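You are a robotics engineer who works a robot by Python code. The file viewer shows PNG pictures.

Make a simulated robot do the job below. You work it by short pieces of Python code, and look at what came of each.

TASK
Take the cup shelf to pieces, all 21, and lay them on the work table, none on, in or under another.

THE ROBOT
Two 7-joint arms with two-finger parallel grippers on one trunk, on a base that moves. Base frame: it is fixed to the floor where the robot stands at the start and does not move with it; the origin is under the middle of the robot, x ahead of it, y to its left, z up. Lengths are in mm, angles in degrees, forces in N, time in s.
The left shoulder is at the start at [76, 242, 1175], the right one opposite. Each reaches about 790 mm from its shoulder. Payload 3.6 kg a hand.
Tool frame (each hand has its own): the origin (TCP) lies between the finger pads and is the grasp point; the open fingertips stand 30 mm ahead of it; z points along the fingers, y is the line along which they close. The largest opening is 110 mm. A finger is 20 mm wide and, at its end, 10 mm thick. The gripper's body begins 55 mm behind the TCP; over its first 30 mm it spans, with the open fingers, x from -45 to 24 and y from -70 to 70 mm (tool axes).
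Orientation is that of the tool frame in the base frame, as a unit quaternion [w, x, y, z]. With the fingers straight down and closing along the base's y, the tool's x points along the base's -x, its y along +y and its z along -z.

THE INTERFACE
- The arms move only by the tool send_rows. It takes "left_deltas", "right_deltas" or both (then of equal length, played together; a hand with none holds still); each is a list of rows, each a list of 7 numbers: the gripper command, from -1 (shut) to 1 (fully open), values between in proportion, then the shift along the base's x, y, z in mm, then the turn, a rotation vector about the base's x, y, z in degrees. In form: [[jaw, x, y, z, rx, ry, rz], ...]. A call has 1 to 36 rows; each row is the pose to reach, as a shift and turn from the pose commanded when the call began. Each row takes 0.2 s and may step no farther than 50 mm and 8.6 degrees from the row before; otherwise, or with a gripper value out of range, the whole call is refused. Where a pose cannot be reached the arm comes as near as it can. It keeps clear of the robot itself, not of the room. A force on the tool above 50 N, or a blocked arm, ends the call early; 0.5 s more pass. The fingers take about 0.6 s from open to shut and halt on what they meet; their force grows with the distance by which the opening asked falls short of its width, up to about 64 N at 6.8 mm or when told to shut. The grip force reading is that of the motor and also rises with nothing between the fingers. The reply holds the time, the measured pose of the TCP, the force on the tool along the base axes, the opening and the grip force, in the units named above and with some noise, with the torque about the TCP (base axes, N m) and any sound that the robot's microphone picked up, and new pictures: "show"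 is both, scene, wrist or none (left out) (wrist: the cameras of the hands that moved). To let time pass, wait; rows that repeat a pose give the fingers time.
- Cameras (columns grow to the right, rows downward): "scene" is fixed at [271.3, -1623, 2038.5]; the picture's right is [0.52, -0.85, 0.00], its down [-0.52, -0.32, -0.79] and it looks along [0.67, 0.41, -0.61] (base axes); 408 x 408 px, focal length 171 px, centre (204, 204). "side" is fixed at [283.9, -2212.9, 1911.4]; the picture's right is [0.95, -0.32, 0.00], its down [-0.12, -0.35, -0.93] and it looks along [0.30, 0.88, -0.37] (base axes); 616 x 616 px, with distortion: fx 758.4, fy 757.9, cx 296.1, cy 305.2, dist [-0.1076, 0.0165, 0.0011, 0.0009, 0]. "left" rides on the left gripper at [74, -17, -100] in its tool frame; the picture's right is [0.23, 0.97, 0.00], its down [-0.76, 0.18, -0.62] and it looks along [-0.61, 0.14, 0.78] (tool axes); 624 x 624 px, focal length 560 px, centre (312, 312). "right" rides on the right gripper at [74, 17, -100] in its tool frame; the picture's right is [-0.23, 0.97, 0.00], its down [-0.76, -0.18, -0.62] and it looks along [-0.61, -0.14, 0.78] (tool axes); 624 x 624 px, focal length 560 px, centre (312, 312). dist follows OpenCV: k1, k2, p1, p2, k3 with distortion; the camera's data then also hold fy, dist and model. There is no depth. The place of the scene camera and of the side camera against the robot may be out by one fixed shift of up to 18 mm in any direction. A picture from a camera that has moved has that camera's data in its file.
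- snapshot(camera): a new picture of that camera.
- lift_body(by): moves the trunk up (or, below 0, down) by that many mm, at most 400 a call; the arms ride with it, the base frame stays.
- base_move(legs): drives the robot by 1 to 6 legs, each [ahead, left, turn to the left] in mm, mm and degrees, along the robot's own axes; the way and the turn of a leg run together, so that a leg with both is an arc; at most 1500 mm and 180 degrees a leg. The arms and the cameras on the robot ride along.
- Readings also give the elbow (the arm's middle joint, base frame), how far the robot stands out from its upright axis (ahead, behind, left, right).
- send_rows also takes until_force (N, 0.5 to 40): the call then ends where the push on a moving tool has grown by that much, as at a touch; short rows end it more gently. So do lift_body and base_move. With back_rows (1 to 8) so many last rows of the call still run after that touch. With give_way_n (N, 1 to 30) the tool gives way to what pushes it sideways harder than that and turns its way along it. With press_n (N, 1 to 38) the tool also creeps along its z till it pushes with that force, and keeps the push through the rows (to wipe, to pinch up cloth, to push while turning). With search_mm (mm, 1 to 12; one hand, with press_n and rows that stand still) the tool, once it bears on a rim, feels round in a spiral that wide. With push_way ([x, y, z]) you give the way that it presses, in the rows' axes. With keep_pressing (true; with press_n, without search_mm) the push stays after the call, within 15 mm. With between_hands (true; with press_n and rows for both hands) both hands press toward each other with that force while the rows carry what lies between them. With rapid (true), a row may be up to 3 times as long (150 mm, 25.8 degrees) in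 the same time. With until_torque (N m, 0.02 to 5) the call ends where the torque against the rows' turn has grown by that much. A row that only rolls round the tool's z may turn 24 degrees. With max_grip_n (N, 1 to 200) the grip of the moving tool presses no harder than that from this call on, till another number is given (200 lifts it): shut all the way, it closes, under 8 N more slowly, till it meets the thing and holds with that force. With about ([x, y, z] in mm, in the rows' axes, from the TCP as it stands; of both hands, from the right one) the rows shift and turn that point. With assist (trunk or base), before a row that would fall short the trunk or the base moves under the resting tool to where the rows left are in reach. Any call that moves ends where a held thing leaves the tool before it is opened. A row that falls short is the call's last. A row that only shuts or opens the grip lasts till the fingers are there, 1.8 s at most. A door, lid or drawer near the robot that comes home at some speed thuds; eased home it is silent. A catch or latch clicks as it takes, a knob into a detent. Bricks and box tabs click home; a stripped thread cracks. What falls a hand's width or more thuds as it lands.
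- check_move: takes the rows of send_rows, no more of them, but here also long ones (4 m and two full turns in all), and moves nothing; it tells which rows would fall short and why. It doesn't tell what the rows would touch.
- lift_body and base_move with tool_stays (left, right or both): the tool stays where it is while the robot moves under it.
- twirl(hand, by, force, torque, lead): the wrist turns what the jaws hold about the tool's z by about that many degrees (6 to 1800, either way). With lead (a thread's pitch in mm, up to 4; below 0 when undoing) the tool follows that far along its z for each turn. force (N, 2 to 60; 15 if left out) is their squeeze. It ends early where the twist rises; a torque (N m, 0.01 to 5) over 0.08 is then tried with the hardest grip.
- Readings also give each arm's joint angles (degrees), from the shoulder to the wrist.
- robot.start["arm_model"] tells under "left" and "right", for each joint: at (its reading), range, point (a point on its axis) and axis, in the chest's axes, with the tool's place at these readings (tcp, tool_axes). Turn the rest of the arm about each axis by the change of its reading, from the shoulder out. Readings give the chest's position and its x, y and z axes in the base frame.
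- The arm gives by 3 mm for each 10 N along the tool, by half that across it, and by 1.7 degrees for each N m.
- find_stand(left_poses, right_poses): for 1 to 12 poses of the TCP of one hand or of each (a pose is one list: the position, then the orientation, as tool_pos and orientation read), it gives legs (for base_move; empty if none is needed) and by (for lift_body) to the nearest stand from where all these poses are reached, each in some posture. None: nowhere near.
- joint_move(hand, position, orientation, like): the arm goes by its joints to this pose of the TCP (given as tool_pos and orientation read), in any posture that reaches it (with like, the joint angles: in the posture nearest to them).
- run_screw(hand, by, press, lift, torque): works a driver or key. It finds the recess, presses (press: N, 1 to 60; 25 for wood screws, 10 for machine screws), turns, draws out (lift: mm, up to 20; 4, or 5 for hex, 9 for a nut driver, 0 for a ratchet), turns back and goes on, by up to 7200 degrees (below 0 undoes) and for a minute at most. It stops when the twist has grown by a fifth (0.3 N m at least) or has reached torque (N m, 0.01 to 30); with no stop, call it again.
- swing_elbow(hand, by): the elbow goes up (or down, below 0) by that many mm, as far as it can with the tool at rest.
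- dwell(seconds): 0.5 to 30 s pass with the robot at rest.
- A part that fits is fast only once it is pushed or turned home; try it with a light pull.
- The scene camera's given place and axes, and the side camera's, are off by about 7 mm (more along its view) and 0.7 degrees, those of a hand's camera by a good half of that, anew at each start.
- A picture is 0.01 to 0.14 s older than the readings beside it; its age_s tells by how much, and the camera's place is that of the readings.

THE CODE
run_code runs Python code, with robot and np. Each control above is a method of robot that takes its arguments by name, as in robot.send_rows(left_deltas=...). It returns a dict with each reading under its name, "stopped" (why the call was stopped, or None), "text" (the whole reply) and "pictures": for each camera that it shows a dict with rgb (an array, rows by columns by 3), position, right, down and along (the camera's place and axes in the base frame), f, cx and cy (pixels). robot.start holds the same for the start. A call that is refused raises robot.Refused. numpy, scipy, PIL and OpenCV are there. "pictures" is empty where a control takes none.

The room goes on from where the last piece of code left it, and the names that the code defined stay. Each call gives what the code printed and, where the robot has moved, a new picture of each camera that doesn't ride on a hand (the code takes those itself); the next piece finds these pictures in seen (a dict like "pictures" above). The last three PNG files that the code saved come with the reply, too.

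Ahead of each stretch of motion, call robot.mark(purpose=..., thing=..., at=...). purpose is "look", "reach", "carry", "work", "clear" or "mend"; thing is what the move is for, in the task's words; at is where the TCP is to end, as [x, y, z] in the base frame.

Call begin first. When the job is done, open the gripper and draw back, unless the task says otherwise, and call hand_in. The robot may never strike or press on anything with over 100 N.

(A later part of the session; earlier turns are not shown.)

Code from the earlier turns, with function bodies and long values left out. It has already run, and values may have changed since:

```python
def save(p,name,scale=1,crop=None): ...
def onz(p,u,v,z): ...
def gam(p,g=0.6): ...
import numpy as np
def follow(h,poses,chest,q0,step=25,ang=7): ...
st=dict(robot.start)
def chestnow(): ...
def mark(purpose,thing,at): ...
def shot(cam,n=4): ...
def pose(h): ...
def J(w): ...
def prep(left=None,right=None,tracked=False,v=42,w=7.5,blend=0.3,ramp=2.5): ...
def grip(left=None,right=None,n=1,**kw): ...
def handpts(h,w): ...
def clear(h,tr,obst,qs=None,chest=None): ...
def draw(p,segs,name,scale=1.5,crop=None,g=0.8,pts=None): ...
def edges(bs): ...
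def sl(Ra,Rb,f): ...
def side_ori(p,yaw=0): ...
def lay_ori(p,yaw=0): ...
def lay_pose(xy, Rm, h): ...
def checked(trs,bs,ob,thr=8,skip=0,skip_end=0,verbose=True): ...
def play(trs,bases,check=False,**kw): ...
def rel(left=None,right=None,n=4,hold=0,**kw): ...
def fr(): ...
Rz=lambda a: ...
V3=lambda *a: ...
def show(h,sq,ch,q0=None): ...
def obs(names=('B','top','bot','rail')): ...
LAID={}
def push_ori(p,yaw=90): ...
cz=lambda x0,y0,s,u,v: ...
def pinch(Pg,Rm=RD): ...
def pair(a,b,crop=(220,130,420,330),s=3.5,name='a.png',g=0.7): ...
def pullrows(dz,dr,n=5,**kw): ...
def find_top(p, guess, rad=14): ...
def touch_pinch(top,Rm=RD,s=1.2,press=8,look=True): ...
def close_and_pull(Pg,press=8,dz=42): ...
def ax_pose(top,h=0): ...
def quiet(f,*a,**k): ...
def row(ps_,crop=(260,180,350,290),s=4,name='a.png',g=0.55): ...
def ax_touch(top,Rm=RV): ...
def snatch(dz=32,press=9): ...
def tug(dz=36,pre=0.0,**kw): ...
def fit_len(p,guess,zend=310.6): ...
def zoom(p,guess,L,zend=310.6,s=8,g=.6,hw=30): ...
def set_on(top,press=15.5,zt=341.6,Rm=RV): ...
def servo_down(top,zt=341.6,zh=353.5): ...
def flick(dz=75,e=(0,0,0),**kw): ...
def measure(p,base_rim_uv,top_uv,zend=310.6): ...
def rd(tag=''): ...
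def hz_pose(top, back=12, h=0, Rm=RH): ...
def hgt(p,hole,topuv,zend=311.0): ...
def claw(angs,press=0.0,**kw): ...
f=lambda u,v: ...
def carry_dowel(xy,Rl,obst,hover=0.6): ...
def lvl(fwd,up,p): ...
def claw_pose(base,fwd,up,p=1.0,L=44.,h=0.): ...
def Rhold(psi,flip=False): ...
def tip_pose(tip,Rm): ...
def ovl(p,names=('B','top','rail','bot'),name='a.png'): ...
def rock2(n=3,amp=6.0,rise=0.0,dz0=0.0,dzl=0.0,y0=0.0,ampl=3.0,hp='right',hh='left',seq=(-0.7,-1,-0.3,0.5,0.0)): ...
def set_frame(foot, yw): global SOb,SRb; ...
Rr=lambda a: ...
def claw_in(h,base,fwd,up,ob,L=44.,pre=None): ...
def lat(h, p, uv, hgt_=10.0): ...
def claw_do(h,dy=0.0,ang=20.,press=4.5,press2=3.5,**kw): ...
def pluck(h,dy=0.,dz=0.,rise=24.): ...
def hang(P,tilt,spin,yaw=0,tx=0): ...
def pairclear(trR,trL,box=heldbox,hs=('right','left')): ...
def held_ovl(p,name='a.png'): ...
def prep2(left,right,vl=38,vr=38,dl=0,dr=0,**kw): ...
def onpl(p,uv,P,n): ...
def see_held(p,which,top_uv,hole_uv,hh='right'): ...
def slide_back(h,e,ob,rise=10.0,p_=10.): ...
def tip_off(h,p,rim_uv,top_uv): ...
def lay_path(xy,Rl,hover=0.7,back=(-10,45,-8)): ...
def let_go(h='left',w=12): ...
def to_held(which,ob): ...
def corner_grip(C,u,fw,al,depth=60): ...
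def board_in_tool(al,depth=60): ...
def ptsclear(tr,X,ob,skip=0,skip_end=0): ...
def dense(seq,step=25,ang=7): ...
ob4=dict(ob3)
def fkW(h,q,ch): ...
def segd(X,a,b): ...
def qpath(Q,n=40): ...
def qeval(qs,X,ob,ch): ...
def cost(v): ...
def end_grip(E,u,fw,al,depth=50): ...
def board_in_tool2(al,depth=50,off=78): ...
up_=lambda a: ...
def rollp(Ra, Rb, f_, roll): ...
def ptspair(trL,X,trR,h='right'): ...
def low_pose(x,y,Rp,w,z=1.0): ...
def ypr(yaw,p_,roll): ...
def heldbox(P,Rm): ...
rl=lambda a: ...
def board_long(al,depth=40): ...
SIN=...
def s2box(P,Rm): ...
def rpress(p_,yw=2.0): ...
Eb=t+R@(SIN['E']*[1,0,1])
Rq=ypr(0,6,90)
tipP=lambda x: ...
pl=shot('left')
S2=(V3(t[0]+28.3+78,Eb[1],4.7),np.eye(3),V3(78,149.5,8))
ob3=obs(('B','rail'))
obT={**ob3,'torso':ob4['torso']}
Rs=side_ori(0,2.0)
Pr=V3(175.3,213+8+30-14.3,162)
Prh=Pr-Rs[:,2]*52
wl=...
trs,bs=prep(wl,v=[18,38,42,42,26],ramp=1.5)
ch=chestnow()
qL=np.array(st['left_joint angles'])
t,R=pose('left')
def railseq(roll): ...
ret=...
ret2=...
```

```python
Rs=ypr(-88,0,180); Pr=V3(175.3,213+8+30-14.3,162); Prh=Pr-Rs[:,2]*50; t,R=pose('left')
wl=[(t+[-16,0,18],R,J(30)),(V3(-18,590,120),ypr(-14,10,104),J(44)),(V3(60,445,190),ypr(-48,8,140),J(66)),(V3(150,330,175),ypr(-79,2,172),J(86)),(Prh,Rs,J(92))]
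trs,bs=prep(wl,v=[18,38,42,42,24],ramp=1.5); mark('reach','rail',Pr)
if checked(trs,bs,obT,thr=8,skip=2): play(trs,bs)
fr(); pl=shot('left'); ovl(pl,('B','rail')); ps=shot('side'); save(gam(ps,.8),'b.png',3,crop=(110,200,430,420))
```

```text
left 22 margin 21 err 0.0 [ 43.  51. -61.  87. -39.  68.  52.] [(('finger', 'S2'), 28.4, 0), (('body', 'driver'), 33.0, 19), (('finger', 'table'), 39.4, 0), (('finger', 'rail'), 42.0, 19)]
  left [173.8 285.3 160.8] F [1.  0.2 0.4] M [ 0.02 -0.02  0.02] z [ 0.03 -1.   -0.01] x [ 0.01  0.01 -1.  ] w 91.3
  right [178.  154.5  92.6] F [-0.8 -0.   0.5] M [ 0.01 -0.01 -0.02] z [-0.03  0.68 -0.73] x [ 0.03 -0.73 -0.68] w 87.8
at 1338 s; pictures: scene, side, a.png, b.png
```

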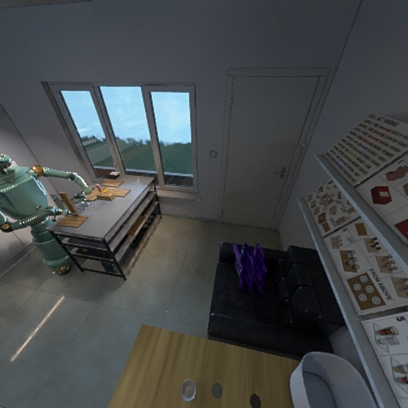

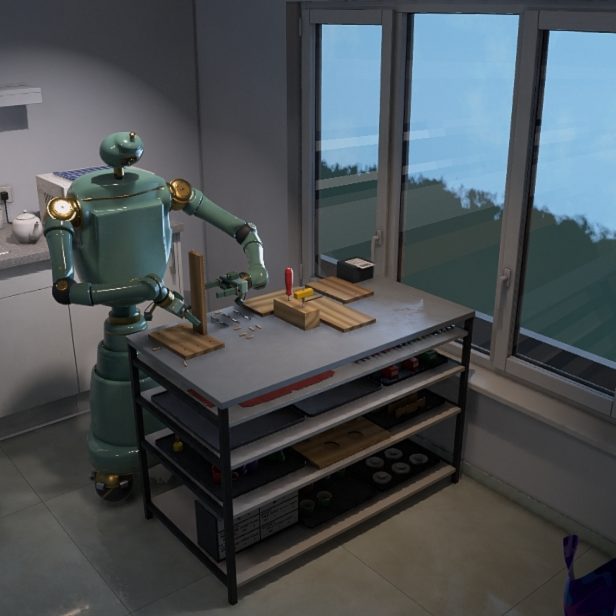

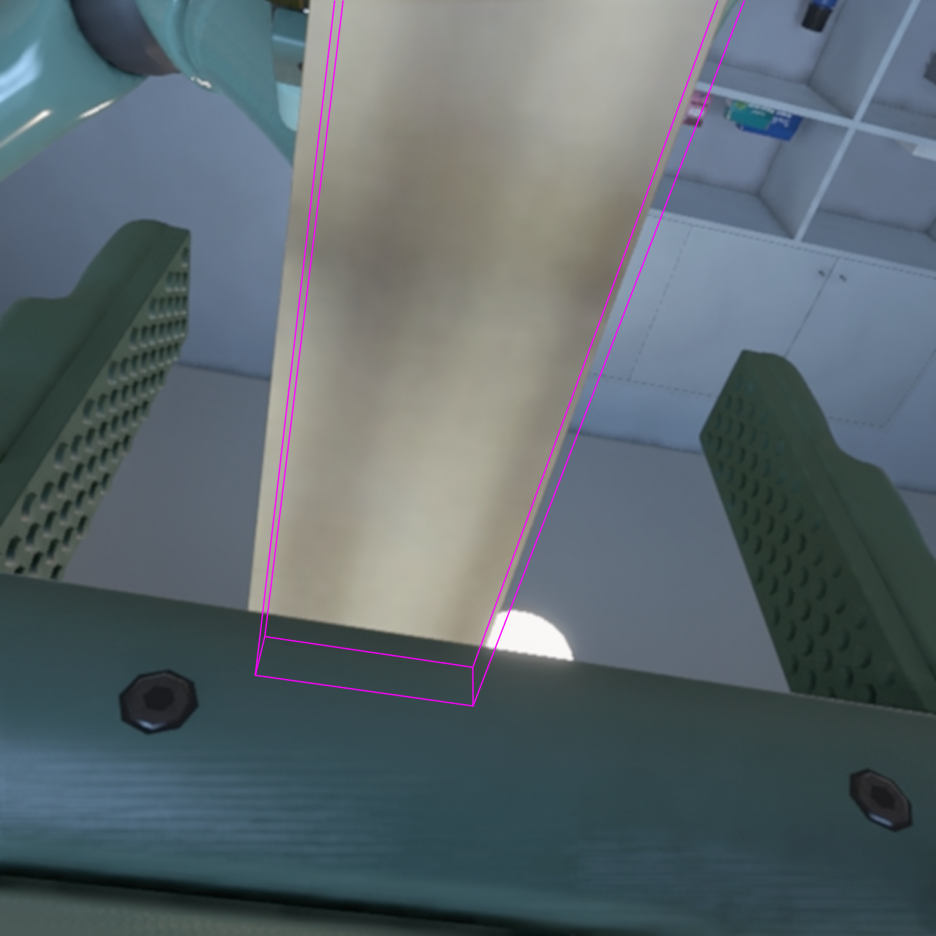

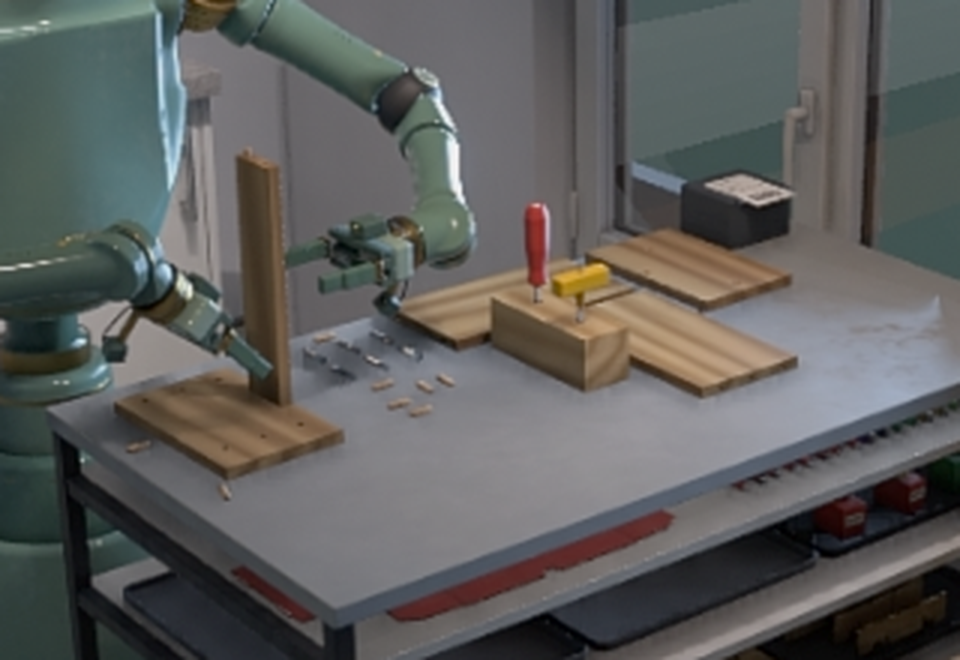

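```python
n_=Rz(2.0)@V3(0,1,0)
for y0 in(218,221,224):
    L_=[onpl(pl,f(*u),V3(175,y0,0),n_) for u in((309,0),(286,240),(249,606))]; R_=[onpl(pl,f(*u),V3(175,y0,0),n_) for u in((729,0),(643,228),(501,604))]
    print(y0,np.round(L_,1).tolist(),np.round(R_,1).tolist())
save(gam(pl,.7),'a.png',1.5)
```

```text
218 [[138.4, 216.7, 122.2], [138.6, 216.7, 166.5], [138.7, 216.7, 278.2]] [[208.7, 219.2, 105.9], [208.5, 219.2, 147.7], [208.2, 219.2, 261.4]]
221 [[138.7, 219.7, 121.6], [138.9, 219.7, 165.1], [139.0, 219.7, 274.8]] [[207.6, 222.1, 105.6], [207.5, 222.1, 146.7], [207.2, 222.1, 258.2]]
224 [[139.0, 222.7, 121.0], [139.2, 222.7, 163.7], [139.3, 222.8, 271.3]] [[206.6, 225.1, 105.3], [206.5, 225.1, 145.6], [206.2, 225.1, 255.1]]
at 1338 s; pictures: a.png
```

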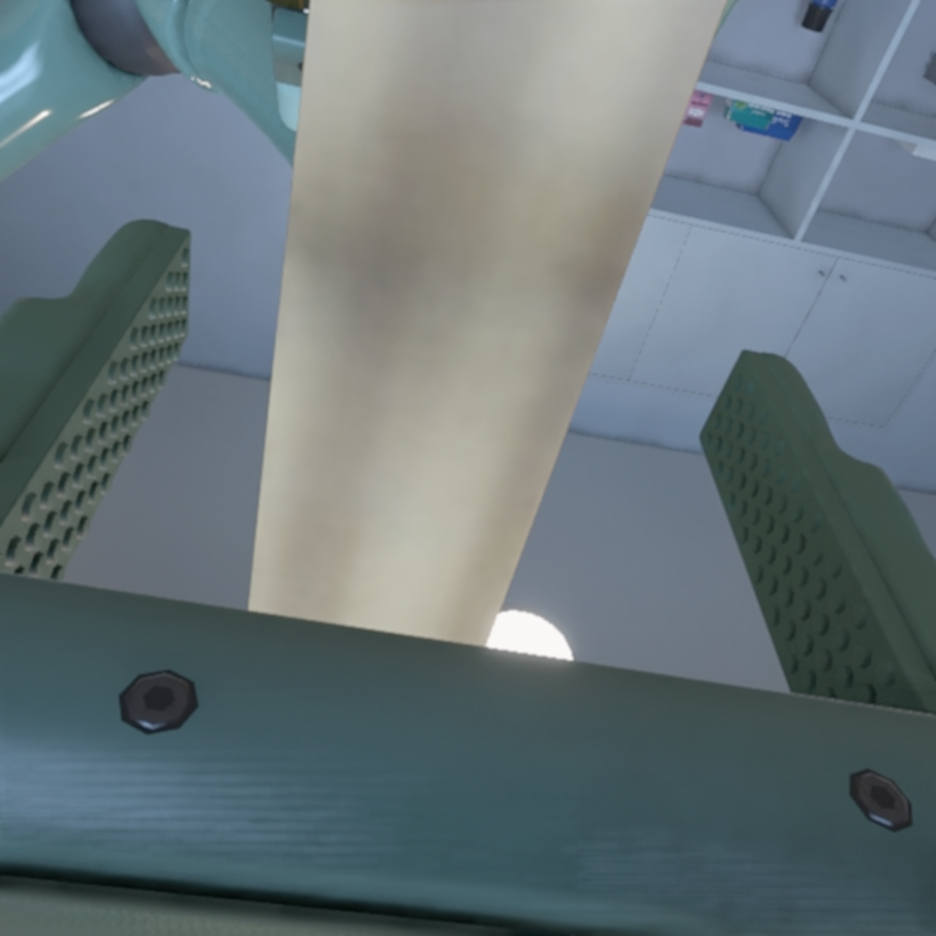

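```python
Pr=V3(173.1,233.3,162); Rp_=rpress(47); Pp=V3(177.1,206.5,13.5)-Rp_@V3(10,0,30)
mark('reach','rail',Pr)
trs,bs=prep2([(Pr-Rs[:,2]*22,Rs,J(86)),(Pr,Rs,J(80))],[(Pp-Rp_[:,2]*14+[0,0,10],Rp_,J(86)),(Pp+[0,0,2.5],Rp_,J(84))],vl=[16,10],vr=[18,8])
print(checked(trs,bs,ob3,thr=0))
tl=trs['left'][-1]; HL=np.vstack(list(handpts('left',80).values())); print(ptspair(trs['left'],HL,trs['right']))
play(trs,bs); grip(left=-1,n=1); fr()
pl=shot('left'); save(gam(pl,.7),'a.png',1.5); pr=shot('right'); save(gam(pr,.7),'b.png',1.5)
```

```text
left 7 margin 54 err 0.0 [ 43.  46. -62.  90. -40.  59.  57.] [(('finger', 'rail'), 1.7, 5), (('body', 'driver'), 42.4, 0), (('cam', 'screws'), 49.0, 5), (('arm', 'driver'), 52.2, 0)]
right 7 margin 40 err 0.0 [  58.   17.  -79.   80. -112.   55.  123.] [(('finger', 'B'), 3.9, 6), (('finger', 'rail'), 6.7, 6), (('body', 'rail'), 9.5, 6), (('finger', 'table'), 16.7, 6)]
True
(34.1, 5)
  left [174.8 236.2 161. ] F [0.7 0.6 0.6] M [-0.01 -0.03  0.  ] z [ 0.03 -1.   -0.  ] x [ 0.  0. -1.] w 69.7
  right [177.6 191.1  44.2] F [-0.1  0.4  0.2] M [ 0.01 -0.01 -0.02] z [-0.03  0.68 -0.73] x [ 0.03 -0.73 -0.68] w 84.6
at 1341 s; pictures: scene, side, a.png, b.png
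```

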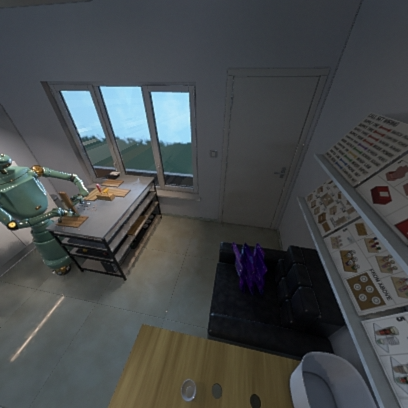

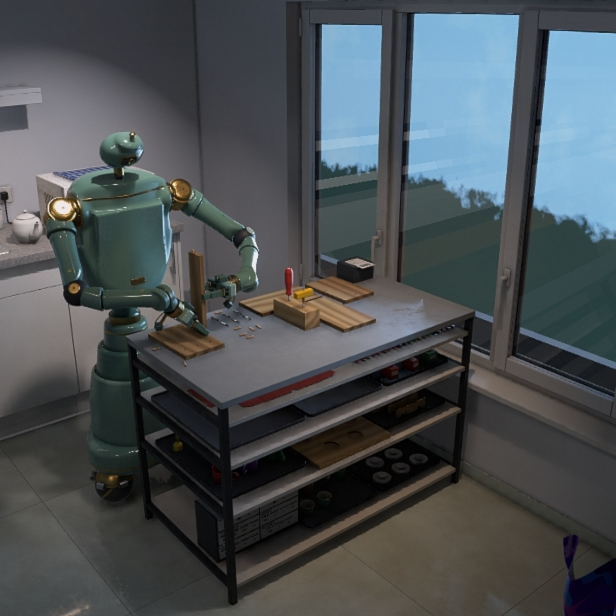

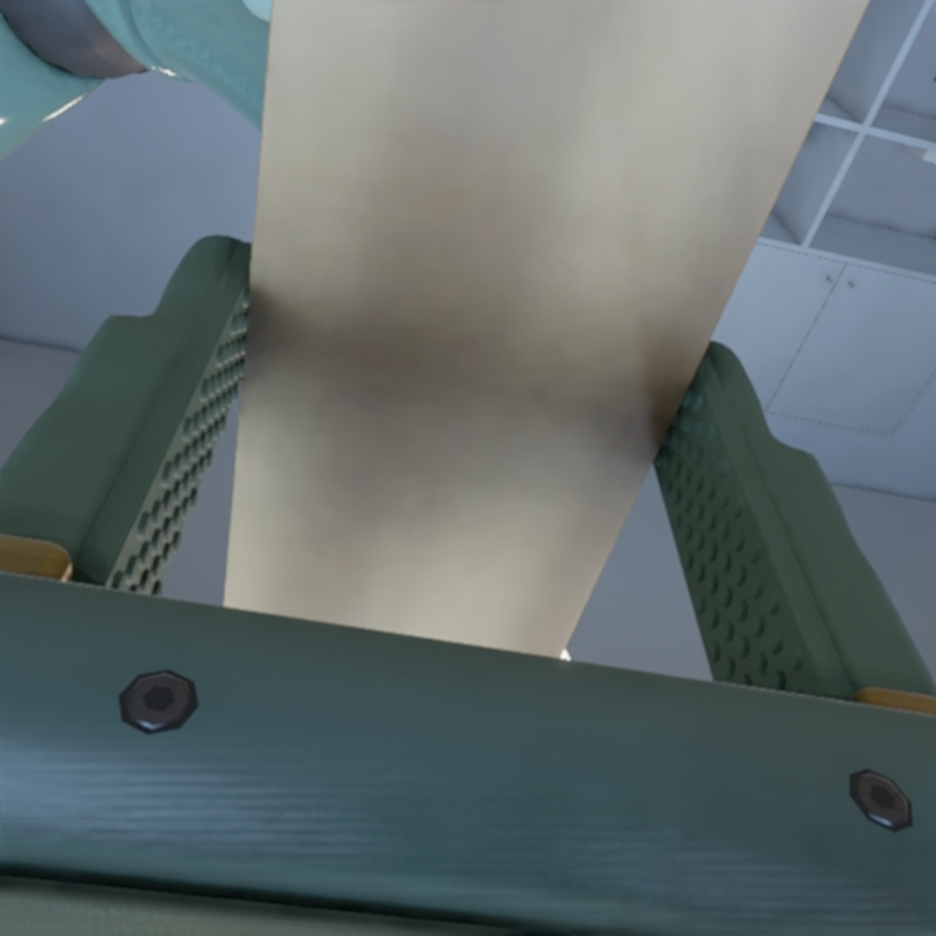

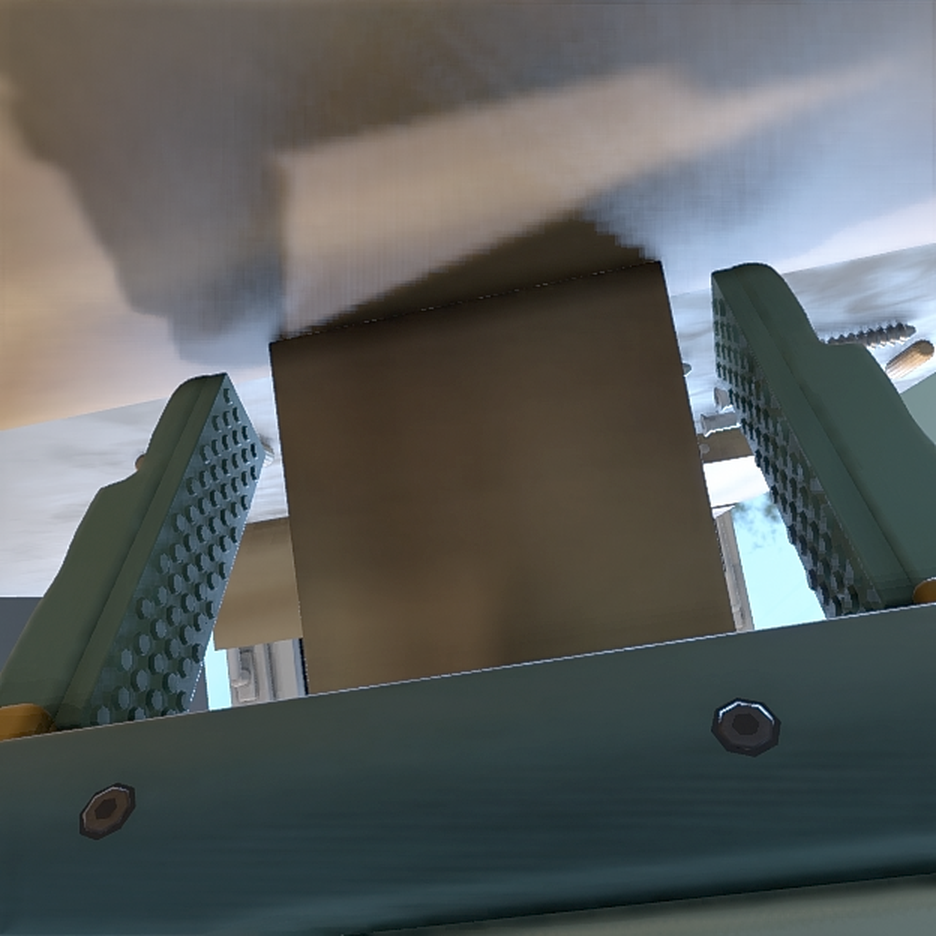

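```python
t,R=pose('left')
for u in((272,0),(250,290),(224,604),(868,0),(712,340),(566,652)):
    out=[]
    for zz in(14,16,18):
        q=R.T@(onpl(pl,f(*u),t+R[:,2]*zz,R[:,2])-t); out.append(q.round(1).tolist())
    print(u,out)
tR,RR_=pose('right'); a_=onz(pr,*f(271,343),13.5); b_=onz(pr,*f(661,261),13.5); print(a_,b_,np.linalg.norm(a_-b_),tR+RR_@V3(10,0,30))
```

```text
(272, 0) [[48.4, -34.9, 14.0], [47.9, -35.2, 16.0], [47.5, -35.6, 18.0]]
(250, 290) [[10.1, -34.8, 14.0], [9.0, -35.1, 16.0], [7.9, -35.4, 18.0]]
(224, 604) [[-58.6, -35.0, 14.0], [-60.9, -35.3, 16.0], [-63.3, -35.6, 18.0]]
(868, 0) [[64.4, 33.3, 14.0], [64.3, 34.2, 16.0], [64.1, 35.1, 18.0]]
(712, 340) [[17.8, 33.9, 14.0], [16.8, 34.8, 16.0], [15.8, 35.7, 18.0]]
(566, 652) [[-57.2, 34.2, 14.0], [-59.5, 35.1, 16.0], [-61.8, 36.0, 18.0]]
[210.48 205.4   13.5 ] [141.36 201.98  13.5 ] 69.20991522568579 [176.65 206.12  16.07]
at 1341 s; pictures: none, as the robot has not moved
```

```python
t,R=pose('left'); z0=t[2]; mark('work','rail',t+[0,0,25])
RIN=dict(bot=V3(161-13.5,-17.7,23.5),top=V3(161-13.5-299,-17.7,23.5))
r=quiet(rel,left=[0,0,5],right=[0,2.2,-12],n=4); fr()
```

```text
left [173.6 236.6 161.6] F [  0.8  -0.1 -20. ] M [ 0.28 -0.14  0.  ] z [ 0.03 -1.   -0.01] x [ 0.    0.01 -1.  ] w 69.7
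  right [177.6 193.1  40.7] F [-1.5 -1.7 21.4] M [0.2  0.23 0.05] z [-0.03  0.69 -0.73] x [ 0.03 -0.73 -0.69] w 84.7
at 1342 s; pictures: scene, side
```

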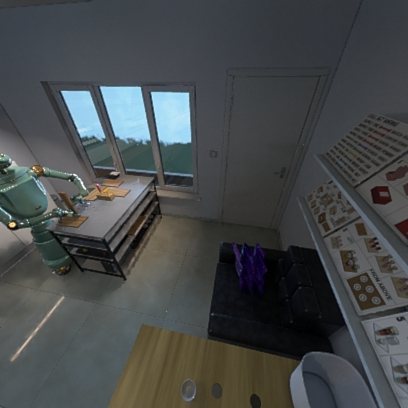

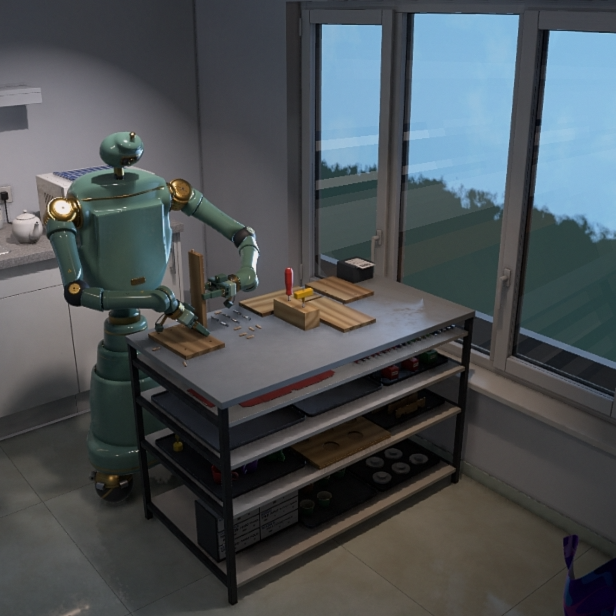

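```python
r=quiet(rel,left=[0,0,2.6],right=[0,1.0,-6.2],n=3); fr()
pr=shot('right'); save(gam(pr,.7),'a.png',1.5)
```

```text
left [173.4 234.7 170.9] F [0.7 0.6 3.4] M [ 0.04 -0.05 -0.01] z [ 0.03 -1.   -0.  ] x [ 0.  0. -1.] w 69.7
  right [177.9 193.2  40.3] F [-0.2 -5.7 31. ] M [0.24 0.34 0.03] z [-0.03  0.69 -0.72] x [ 0.03 -0.72 -0.69] w 84.7
at 1343 s; pictures: scene, side, a.png
```

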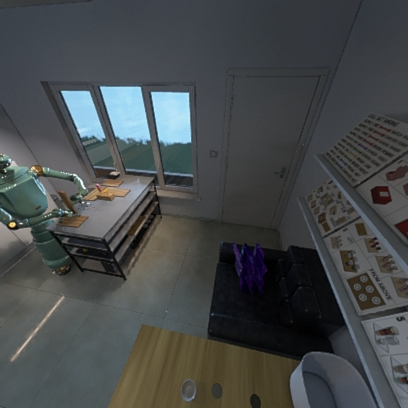

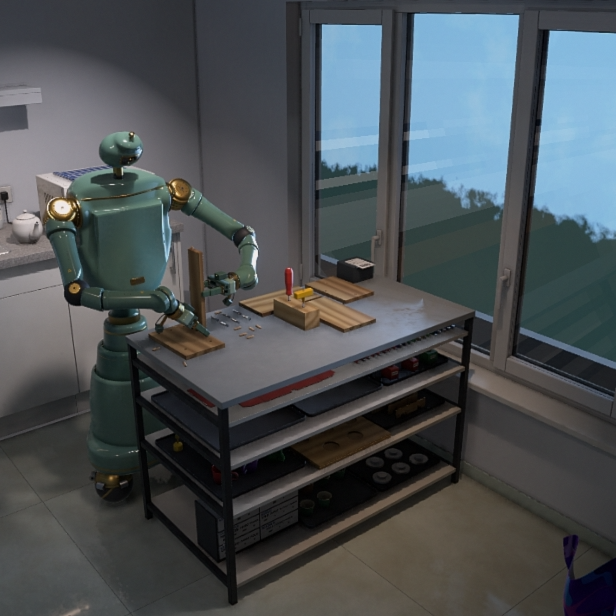

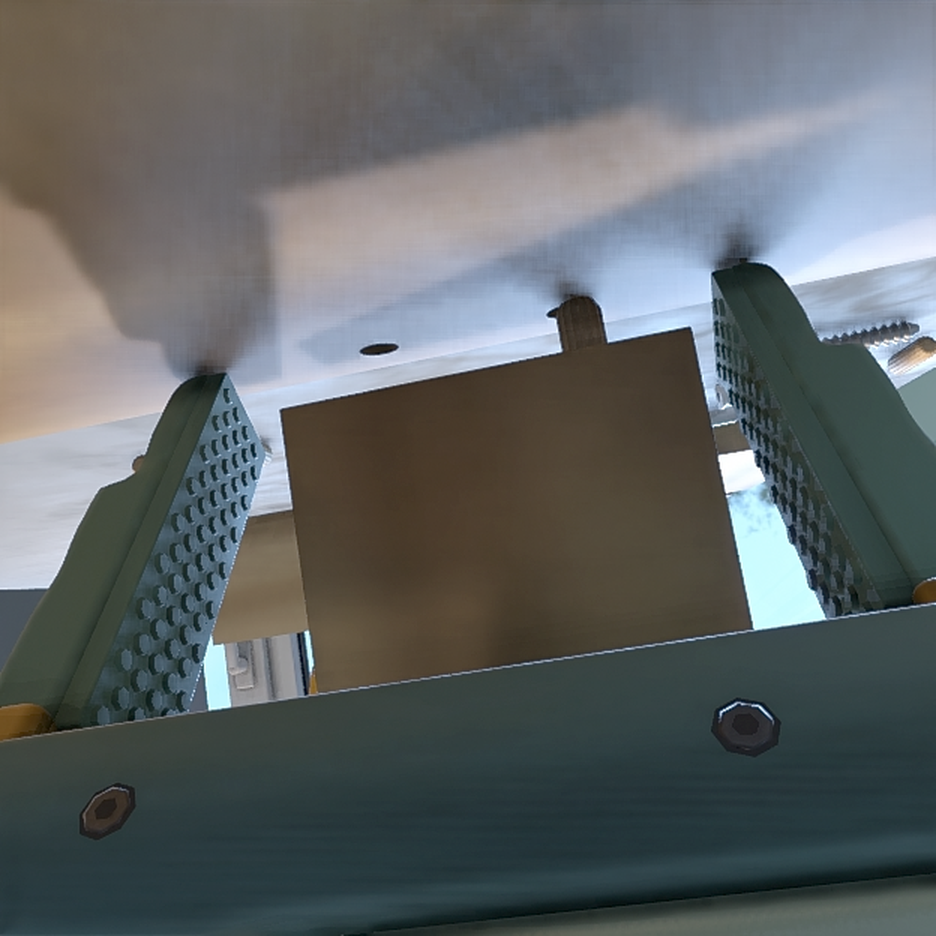

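```python
tR,RR_=pose('right'); mark('carry','rail',pose('left')[0]+[0,0,30])
r=quiet(rel,left=[0,0,30],right=[0,-10,26],n=3); fr()
ch=chestnow(); qL=np.array(st['left_joint angles']); qR=np.array(st['right_joint angles']); ob1=obs(('B',)); obT={**ob1,'torso':ob4['torso']}
tR,RR_=pose('right'); t,R=pose('left')
for PL,yw,pt in(((200,170,335),-60,0),((215,175,335),-50,0),((190,150,335),-45,0),((200,150,320),-45,-12),((170,150,330),-60,0),((230,170,330),-35,0)):
    RL=ypr(yw,pt,180); PL=V3(*PL); qs,w,e_=follow('left',[(PL,RL)],ch,qL); q1=qs[-1]
    base=PL+RL@RIN['bot']; ps_=[claw_pose(base,RL[:,1],RL[:,0],p_) for p_ in(1,24)]
    qr,wr_,er=follow('right',[(ps_[0][0]-RL[:,1]*48+RL[:,0]*28,ps_[0][1])]+ps_,ch,qR)
    print(PL,yw,pt,'L',round(w),q1.round(0),'| R',round(wr_),round(er,1),qr[-1].round(0),clear('right',[(a,b,-.8) for a,b in ps_],obT,[qr[-2],qr[-1]],ch)[:2])
    for dz,pt2 in((-125,0),(-110,30)):
        P2=PL+[0,0,dz]; R2=ypr(yw,pt2,180); qs,w,e_=follow('left',[(P2,R2)],ch,q1)
        base=P2+R2@RIN['top']; ps2=[claw_pose(base,R2[:,1],-R2[:,0],p_) for p_ in(1,24)]
        Rl=lay_ori(10,0); q3,w3,e3=follow('right',[(lay_pose((120,35),Rl,1),Rl),(V3(170,40,230),sl(Rl,ps2[0][1],.5))]+ps2,ch,qr[-1])
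        print('      top',base.round(0),'L',round(w),qs[-1].round(0),'| R',round(w3),round(e3,1),q3[-2].round(0),q3[-1].round(0))
```

```text
left [174.7 235.8 198.8] F [-0.4  0.1 -2.1] M [ 0.07  0.02 -0.03] z [ 0.03 -1.    0.  ] x [-0. -0. -1.] w 69.7
  right [177.3 183.3  52.4] F [-0.4 -0.8  0.3] M [ 0.01 -0.    0.02] z [-0.02  0.68 -0.73] x [ 0.03 -0.73 -0.68] w 85.0
[200. 170. 335.] -60 0 L 20 [ 76.  52. -84. 124. -20. -13. 101.] | R 2 0.0 [  25.   15.  -60.   89. -104.  -44.  145.] [(('arm', 'torso'), -150.6, 0), (('cam', 'B'), 3.3, 1)]
      top [196. 141. 362.] L 22 [ 41.  44. -62. 111. -30.   2.  79.] | R 0 329.9 [ 162.  -23. -147.  134. -164.   90.  172.] [ 141.   15. -126.  124. -164.   56.  105.]
      top [233.  78. 344.] L 20 [ 104.   42. -119.  119.   24.  -19.   76.] | R 0 329.9 [ 105.   41. -108.  138. -164.   76.  113.] [  89.   44.  -79.  120. -154.   50.   72.]
[215. 175. 335.] -50 0 L 18 [ 74.  50. -82. 126.  -9. -29.  96.] | R 12 0.0 [ 10. -11. -17.  83. -58.  37.  34.] [(('arm', 'torso'), -96.8, 1), (('cam', 'B'), 3.3, 1)]
      top [217. 146. 362.] L 20 [ 40.  42. -62. 113. -31. -12.  85.] | R 0 277.9 [ 119.   26. -119.  134. -164.   74.   99.] [ 113.   29. -100.  119. -159.   56.   65.]
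      top [263.  90. 344.] L 18 [ 87.  45. -99. 121.  37. -38.  68.] | R 0 37.6 [  44.   23.  -38.  117. -164.   46.   39.] [  66.   32.  -49.  108. -136.   59.   27.]
[190. 150. 335.] -45 0 L 12 [ 69.  44. -79. 132.  -1. -47.  93.] | R 19 0.0 [  7.  -4. -19.  89. -60.  40.  42.] [(('arm', 'torso'), -73.8, 1), (('cam', 'B'), 3.3, 1)]
      top [194. 121. 362.] L 14 [ 38.  39. -66. 119. -28. -27.  85.] | R 0 113.9 [  49.   28.  -49.  130. -164.   56.   24.] [  79.   31.  -63.  125. -159.   75.   25.]
      top [245.  70. 344.] L 12 [ 72.  40. -85. 126.  38. -58.  72.] | R 1 0.0 [  49.   36.  -44.  120. -160.   36.   48.] [  72.   41.  -57.  110. -121.   49.   25.]
[200. 150. 320.] -45 -12 L 19 [ 39.  35. -54. 125. -19. -27.  76.] | R 24 0.0 [ 15.   1. -19.  81. -58.  46.  31.] [(('arm', 'torso'), -39.5, 1), (('cam', 'B'), -2.5, 1)]
      top [204. 121. 346.] L 21 [ 30.  34. -56. 115. -20. -20.  67.] | R 0 109.8 [  43.   24.  -43.  127. -164.   53.   14.] [  74.   30.  -60.  123. -161.   75.   21.]
      top [255.  70. 329.] L 18 [ 61.  38. -74. 123.  40. -59.  61.] | R 2 0.0 [  47.   35.  -44.  117. -158.   33.   46.] [  70.   40.  -57.  108. -120.   47.   23.]
[170. 150. 330.] -60 0 L 15 [ 75.  50. -86. 129. -15. -22.  98.] | R 5 0.0 [  20.   19.  -60.   95. -105.  -45.  145.] [(('arm', 'torso'), -140.0, 0), (('cam', 'B'), -1.7, 1)]
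      top [166. 121. 356.] L 17 [ 39.  43. -65. 116. -33.  -4.  82.] | R 0 329.9 [ 164.  -23. -147.  143. -164.   99.  172.] [ 145.   16. -129.  132. -164.   60.  110.]
      top [203.  58. 339.] L 15 [  94.   43. -109.  124.   30.  -30.   70.] | R 0 329.9 [ 103.   47. -107.  144. -164.   80.  110.] [  84.   50.  -75.  128. -156.   53.   71.]
[230. 170. 330.] -35 0 L 16 [ 62.  41. -72. 128.   1. -54.  89.] | R 22 0.0 [ 21.  -1. -25.  73. -54.  47.  40.] [(('arm', 'torso'), -43.8, 1), (('cam', 'B'), -1.7, 1)]
      top [239. 142. 356.] L 18 [ 36.  35. -61. 114. -27. -34.  85.] | R 1 0.0 [  60.   29.  -56.  114. -156.   33.   20.] [  80.   29.  -65.  110. -140.   58.   12.]
      top [299. 100. 339.] L 17 [ 64.  38. -75. 121.  38. -66.  73.] | R 17 0.0 [  68.   35.  -64.  100. -123.   14.   34.] [ 89.  34. -78.  88. -79.  36.  -6.]
at 1344 s; pictures: scene, side
```

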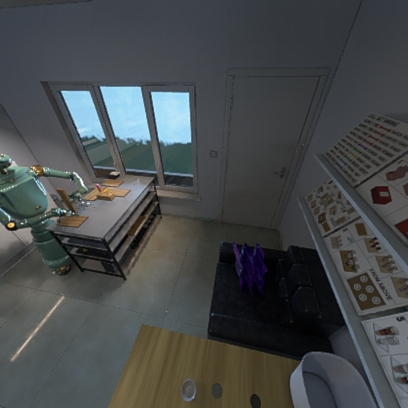

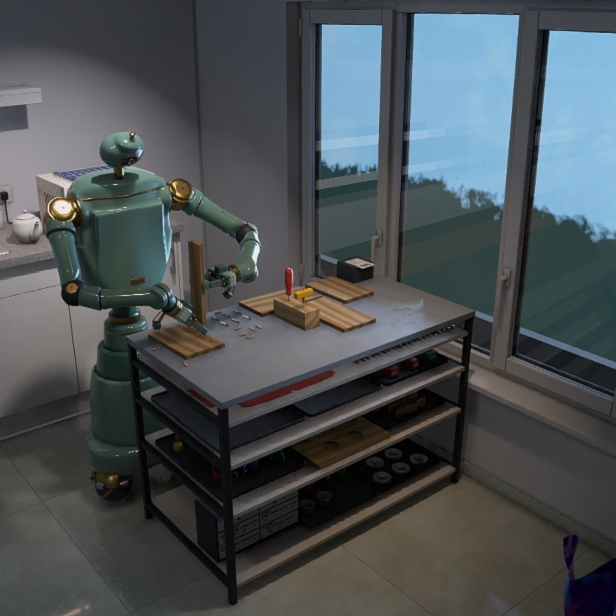

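```python
res=[]
for PL in((235,110,370),(250,160,370),(215,60,380),(200,120,360)):
  for yw in(-30,-15,0):
    for pt,ro in((0,160),(0,200),(-15,200),(0,180)):
        RL=ypr(yw,pt,ro); PL=V3(*PL)
        if RL[2,1]>0.01: continue
        qs,w,e_=follow('left',[(PL,RL)],ch,qL); q1=qs[-1]
        base=PL+RL@RIN['bot']; ps_=[claw_pose(base,RL[:,1],RL[:,0],p_) for p_ in(1,24)]
        qr,wr_,er=follow('right',[(ps_[0][0]-RL[:,1]*48+RL[:,0]*28,ps_[0][1])]+ps_,ch,qR)
        cl=clear('right',[(a,b,-.8) for a,b in ps_],obT,[qr[-4],qr[-1]],ch)[:2]; cl2=clear('left',[(PL,RL,.3)],obT,[q1],ch)[:1]
        print(PL,yw,pt,ro,'L',round(w),round(e_),q1.round(0),cl2,'| R',round(wr_),round(er,1),qr[-1].round(0),cl)
```

```text
Traceback (most recent call last):
  File "code296", line 10, in <module>
    cl=clear('right',[(a,b,-.8) for a,b in ps_],obT,[qr[-4],qr[-1]],ch)[:2]; cl2=clear('left',[(PL,RL,.3)],obT,[q1],ch)[:1]
                                                     ~~^^^^
IndexError: index -4 is out of bounds for axis 0 with size 3
at 1344 s; pictures: none, as the robot has not moved
```

```python
for PL in((235,110,370),(250,160,370),(215,60,380),(200,120,360)):
  for yw in(-30,-15,0):
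    for pt,ro in((0,160),(0,200),(-15,200),(-15,160),(0,180)):
        RL=ypr(yw,pt,ro); PL=V3(*PL)
        if RL[2,1]>0.01: continue
        qs,w,e_=follow('left',[(PL,RL)],ch,qL); q1=qs[-1]
        base=PL+RL@RIN['bot']; ps_=[claw_pose(base,RL[:,1],RL[:,0],p_) for p_ in(1,24)]
        qr,wr_,er=follow('right',[(ps_[0][0]-RL[:,1]*48+RL[:,0]*28,ps_[0][1])]+ps_,ch,qR)
        cl=clear('right',[(a,b,-.8) for a,b in ps_],obT,[qr[-2],qr[-1]],ch)[:2]; cl2=clear('left',[(PL,RL,.3)],obT,[q1],ch)[:1]
        print(PL.astype(int),yw,pt,ro,'L',round(w),round(e_),q1.round(0).astype(int),[(c[0][1],c[1]) for c in cl2],'| R',round(wr_),round(er),qr[-1].round(0).astype(int),[(c[0][1],c[1]) for c in cl])
```

```text
[235 110 370] -30 0 160 L 19 0 [ 58  22 -62 124  11 -71  98] [] | R 26 0 [ 20  26 -25 104 -84  37 101] []
[235 110 370] -30 -15 160 L 23 0 [ 37  13 -47 120 -15 -45  80] [('torso', 42.8)] | R 30 0 [ 28  30 -28  96 -74  39  80] []
[235 110 370] -30 0 180 L 19 0 [ 68  26 -72 124  11 -73  91] [] | R 33 0 [ 24  10 -26  82 -52  48  53] [('torso', 16.4), ('B', 40.0)]
[235 110 370] -15 0 160 L 17 0 [ 46   6 -53 121   0 -86  90] [('torso', 59.1)] | R 41 0 [ 37  34 -41  89 -57  50  78] []
[235 110 370] -15 -15 160 L 21 0 [ 29  -2 -44 117 -30 -53  77] [('torso', -17.2)] | R 40 0 [ 44  31 -42  78 -57  57  60] []
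[235 110 370] -15 0 180 L 17 0 [ 55  12 -62 121   5 -93  85] [] | R 37 0 [ 35  14 -35  70 -48  64  50] [('B', 44.7), ('dowelR', 46.5)]
[235 110 370] 0 0 160 L 15 0 [ 38  -8 -50 115 -18 -92  88] [('torso', 21.4)] | R 42 0 [ 51  29 -51  69 -55  74  63] []
[235 110 370] 0 -15 160 L 11 0 [ 25 -12 -44 111 -50 -60  82] [('torso', -38.6)] | R 42 0 [ 59  23 -53  54 -57  84  43] []
[235 110 370] 0 0 180 L 15 0 [  47   -2  -57  115   -9 -103   81] [('torso', 58.3)] | R 36 0 [ 47  13 -46  53 -48  86  44] [('B', 47.7), ('table', 51.0)]
[250 160 370] -30 0 160 L 18 0 [ 60  33 -61 125  13 -63  99] [] | R 28 0 [ 23  18 -27 100 -95  37 105] [('torso', 45.5)]
[250 160 370] -30 -15 160 L 23 0 [ 37  21 -43 121 -10 -40  81] [] | R 30 0 [ 32  22 -30  93 -83  37  85] []
[250 160 370] -30 0 180 L 18 0 [ 70  36 -72 125  11 -65  91] [] | R 26 0 [ 28   3 -27  74 -54  47  50] [('torso', -8.7), ('B', 38.3)]
[250 160 370] -15 0 160 L 16 0 [ 47  16 -50 125   5 -83  91] [] | R 41 0 [ 40  25 -42  85 -63  47  81] []
[250 160 370] -15 -15 160 L 21 0 [ 29   6 -39 121 -23 -50  74] [('torso', -1.9)] | R 41 0 [ 47  23 -43  74 -60  54  62] []
[250 160 370] -15 0 180 L 16 0 [ 57  22 -60 125   9 -87  86] [] | R 30 0 [ 39   7 -37  61 -49  63  48] [('B', 38.3), ('torso', 41.5)]
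[250 160 370] 0 0 160 L 16 0 [ 39  -1 -45 120 -12 -90  86] [('torso', 27.0)] | R 41 0 [ 53  22 -51  64 -57  72  65] []
[250 160 370] 0 -15 160 L 16 0 [ 25  -7 -38 116 -43 -55  77] [('torso', -37.8)] | R 38 0 [ 62  15 -54  45 -58  83  42] []
[250 160 370] 0 0 180 L 15 0 [  48    7  -54  120   -3 -100   81] [] | R 27 0 [ 52   4 -47  41 -50  87  40] [('B', 38.3), ('table', 51.0)]
[215  60 380] -30 0 160 L 19 0 [ 56  11 -61 121  10 -78  95] [] | R 23 0 [ 17  38 -24 109 -69  34  95] []
[215  60 380] -30 -15 160 L 23 0 [ 38   4 -51 118 -18 -50  80] [('torso', 23.8)] | R 28 0 [ 25  39 -26 101 -64  39  76] []
[215  60 380] -30 0 180 L 19 0 [ 65  15 -70 121  12 -81  87] [] | R 38 0 [ 20  18 -24  90 -49  48  55] [('torso', 49.0), ('dowelR', 56.7)]
[215  60 380] -15 0 160 L 17 0 [ 46  -3 -57 117  -4 -91  91] [('torso', 54.3)] | R 41 0 [ 34  42 -38  94 -51  52  75] []
[215  60 380] -15 -15 160 L 15 0 [ 31  -8 -51 114 -35 -58  80] [('torso', -12.7)] | R 40 0 [ 41  39 -40  84 -53  60  59] []
[215  60 380] -15 0 180 L 17 0 [ 56   2 -64 117   3 -98  85] [] | R 43 0 [ 31  23 -34  79 -45  64  52] [('dowelR', 59.8)]
[215  60 380] 0 0 160 L 8 0 [ 40 -15 -55 109 -22 -96  91] [('torso', 19.3)] | R 42 0 [ 48  38 -49  76 -52  76  63] []
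[215  60 380] 0 -15 160 L 6 0 [ 28 -17 -51 106 -53 -67  88] [('torso', -31.0)] | R 42 0 [ 56  32 -52  62 -55  85  44] []
[215  60 380] 0 0 180 L 13 0 [  48  -10  -61  109  -12 -107   82] [('torso', 54.5)] | R 42 0 [ 43  22 -45  64 -46  84  47] []
[200 120 360] -30 0 160 L 13 0 [ 52  23 -60 131  10 -75  96] [] | R 20 0 [ 13  24 -22 110 -91  38 102] [('torso', 53.4)]
[200 120 360] -30 -15 160 L 17 0 [ 30  14 -47 127 -16 -46  78] [('torso', 17.3)] | R 23 0 [ 21  29 -25 103 -81  38  83] []
[200 120 360] -30 0 180 L 12 0 [ 62  27 -70 131  10 -78  89] [] | R 33 0 [ 18  10 -26  88 -53  46  52] [('torso', 2.2), ('B', 28.3)]
[200 120 360] -15 0 160 L 12 0 [ 39   6 -53 128  -3 -88  87] [('torso', 30.7)] | R 36 0 [ 31  35 -39  96 -59  46  80] []
[200 120 360] -15 -15 160 L 17 0 [ 22  -1 -45 124 -33 -52  73] [('torso', -54.0)] | R 40 0 [ 38  33 -41  87 -58  52  62] []
[200 120 360] -15 0 180 L 12 0 [ 49  12 -62 128   2 -96  82] [] | R 38 0 [ 29  15 -35  77 -49  60  50] [('B', 30.9), ('dowelR', 34.3)]
[200 120 360] 0 0 160 L 12 0 [ 31  -8 -52 122 -23 -92  85] [('torso', -11.2)] | R 42 0 [ 45  32 -49  79 -55  68  66] []
[200 120 360] 0 -15 160 L 11 0 [ 18 -12 -46 118 -54 -57  79] [('torso', -78.4)] | R 42 0 [ 52  27 -51  67 -56  76  48] []
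[200 120 360] 0 0 180 L 11 0 [  40   -2  -58  122  -13 -104   78] [('torso', 29.8)] | R 38 0 [ 40  15 -44  63 -49  80  47] [('B', 33.9), ('dowelR', 34.3)]
at 1344 s; pictures: none, as the robot has not moved
```

```python
def railbox(P,Rm): return (P+Rm@V3(-2,0,23.7),Rm,V3(149.5,35,8))
def railbox_d(P,Rm): return (P+Rm@V3(-2,0,23.7),Rm,V3(160,35,8))
RIN=dict(bot=V3(147.5,-17.7,23.7),top=V3(-151.5,-17.7,23.7))
XR=np.array([[x,y,z] for x in np.linspace(-162,158,17) for y in(-35,0,35) for z in(15.7,31.7)])
t,R=pose('left'); tR,RR_=pose('right')
PL=V3(243,122,368); RL=ypr(-22,0,160)
base=PL+RL@RIN['bot']; fwd=RL[:,1]; dn=RL[:,0]; Pc,Rc_=claw_pose(base,fwd,dn); Ph=Pc-fwd*46+dn*28; print(base,Pc,Ph)
wl=[(t+[6,2,62],sl(R,RL,.08)),(V3(218,190,335),sl(R,RL,.5)),(PL,RL)]
wr=[(tR+[2,-45,22],RR_,J(70)),(V3(200,60,125),sl(RR_,Rc_,.5),J(36)),(Ph-fwd*22+dn*14,Rc_,J(20)),(Ph,Rc_,J(20))]
trs,bs=prep2(wl,wr,vl=[26,34,30],vr=[22,26,22,12],dr=0)
HL=np.vstack(list(handpts('left',70).values()))
print(checked(trs,bs,obT,thr=8),pairclear(trs['left'],trs['right'],box=railbox_d,hs=('left','right')),ptsclear(trs['left'],XR,obT),ptspair(trs['left'],HL,trs['right']))
print([pairclear([a],[b],box=railbox_d,hs=('left','right'))[0] for a,b in zip(trs['left'],trs['right'])])
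```

```text
[239.85  50.93 235.45] [243.49  59.94 220.71] [223.71  10.99 210.13]
left 16 margin 18 err 0.0 [ 44.  11. -48. 123.   6. -75.  83.] []
right 16 margin 37 err 0.0 [ 55.  54. -65. 107. -73.  29. 119.] [(('finger', 'B'), 13.8, 0), (('finger', 'table'), 26.6, 0), (('cam', 'B'), 38.1, 0), (('cam', 'dowelR'), 39.5, 0)]
True (9.2, 'finger', 0) [('B', (40.9, 0)), ('table', (53.7, 0))] (72.1, 0)
[9.2, 23.3, 41.4, 54.4, 61.3, 66.5, 69.8, 67.8, 61.5, 54.6, 46.5, 38.3, 30.9, 24.4, 20.1, 17.6]
at 1344 s; pictures: scene, side
```

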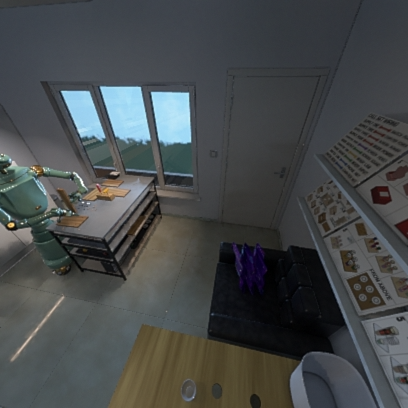

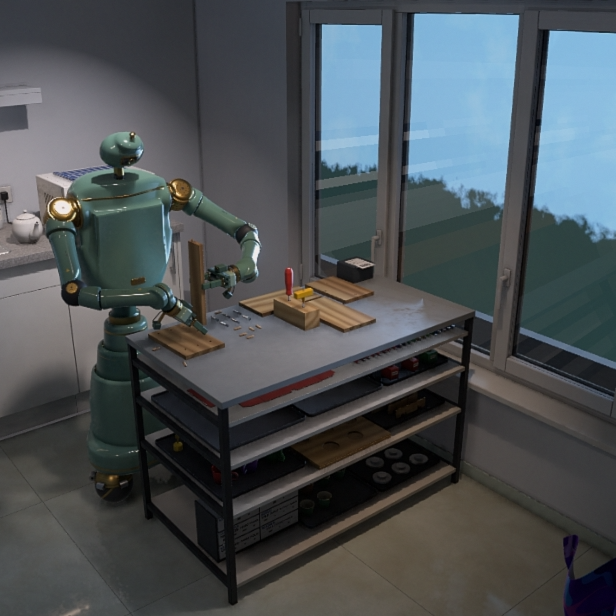

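```python
mark('reach','dowel',Pc); play(trs,bs); fr()
def rail_ovl(p,name='a.png'):
    t,R=pose('left'); segs=edges([railbox(t,R)])+[(t+R@RIN['bot'],t+R@(RIN['bot']+[10,0,0])),(t+R@RIN['top'],t+R@(RIN['top']-[10,0,0]))]
    draw(p,segs,name)
pr=shot('right'); rail_ovl(pr); save(gam(pr,.7),'b.png',1.5); print(st['left_joint angles'],st['right_joint angles'])
```

```text
left [244.1 121.3 365.8] F [-0.3  0.3 -3.5] M [ 0.02  0.06 -0.01] z [ 0.93 -0.37 -0.01] x [-0.13 -0.31 -0.94] w 69.6
  right [224.6  10.  213.1] F [-0.4 -1.7 -0.1] M [ 0.   -0.02 -0.01] z [ 0.36  0.87 -0.33] x [-0.12 -0.3  -0.94] w 19.6
[68.5, 23.9, -73.0, 122.9, 11.4, -84.6, 115.8] [32.8, 40.5, -30.6, 107.3, -102.9, 55.7, 121.8]
at 1348 s; pictures: scene, side, a.png, b.png
```

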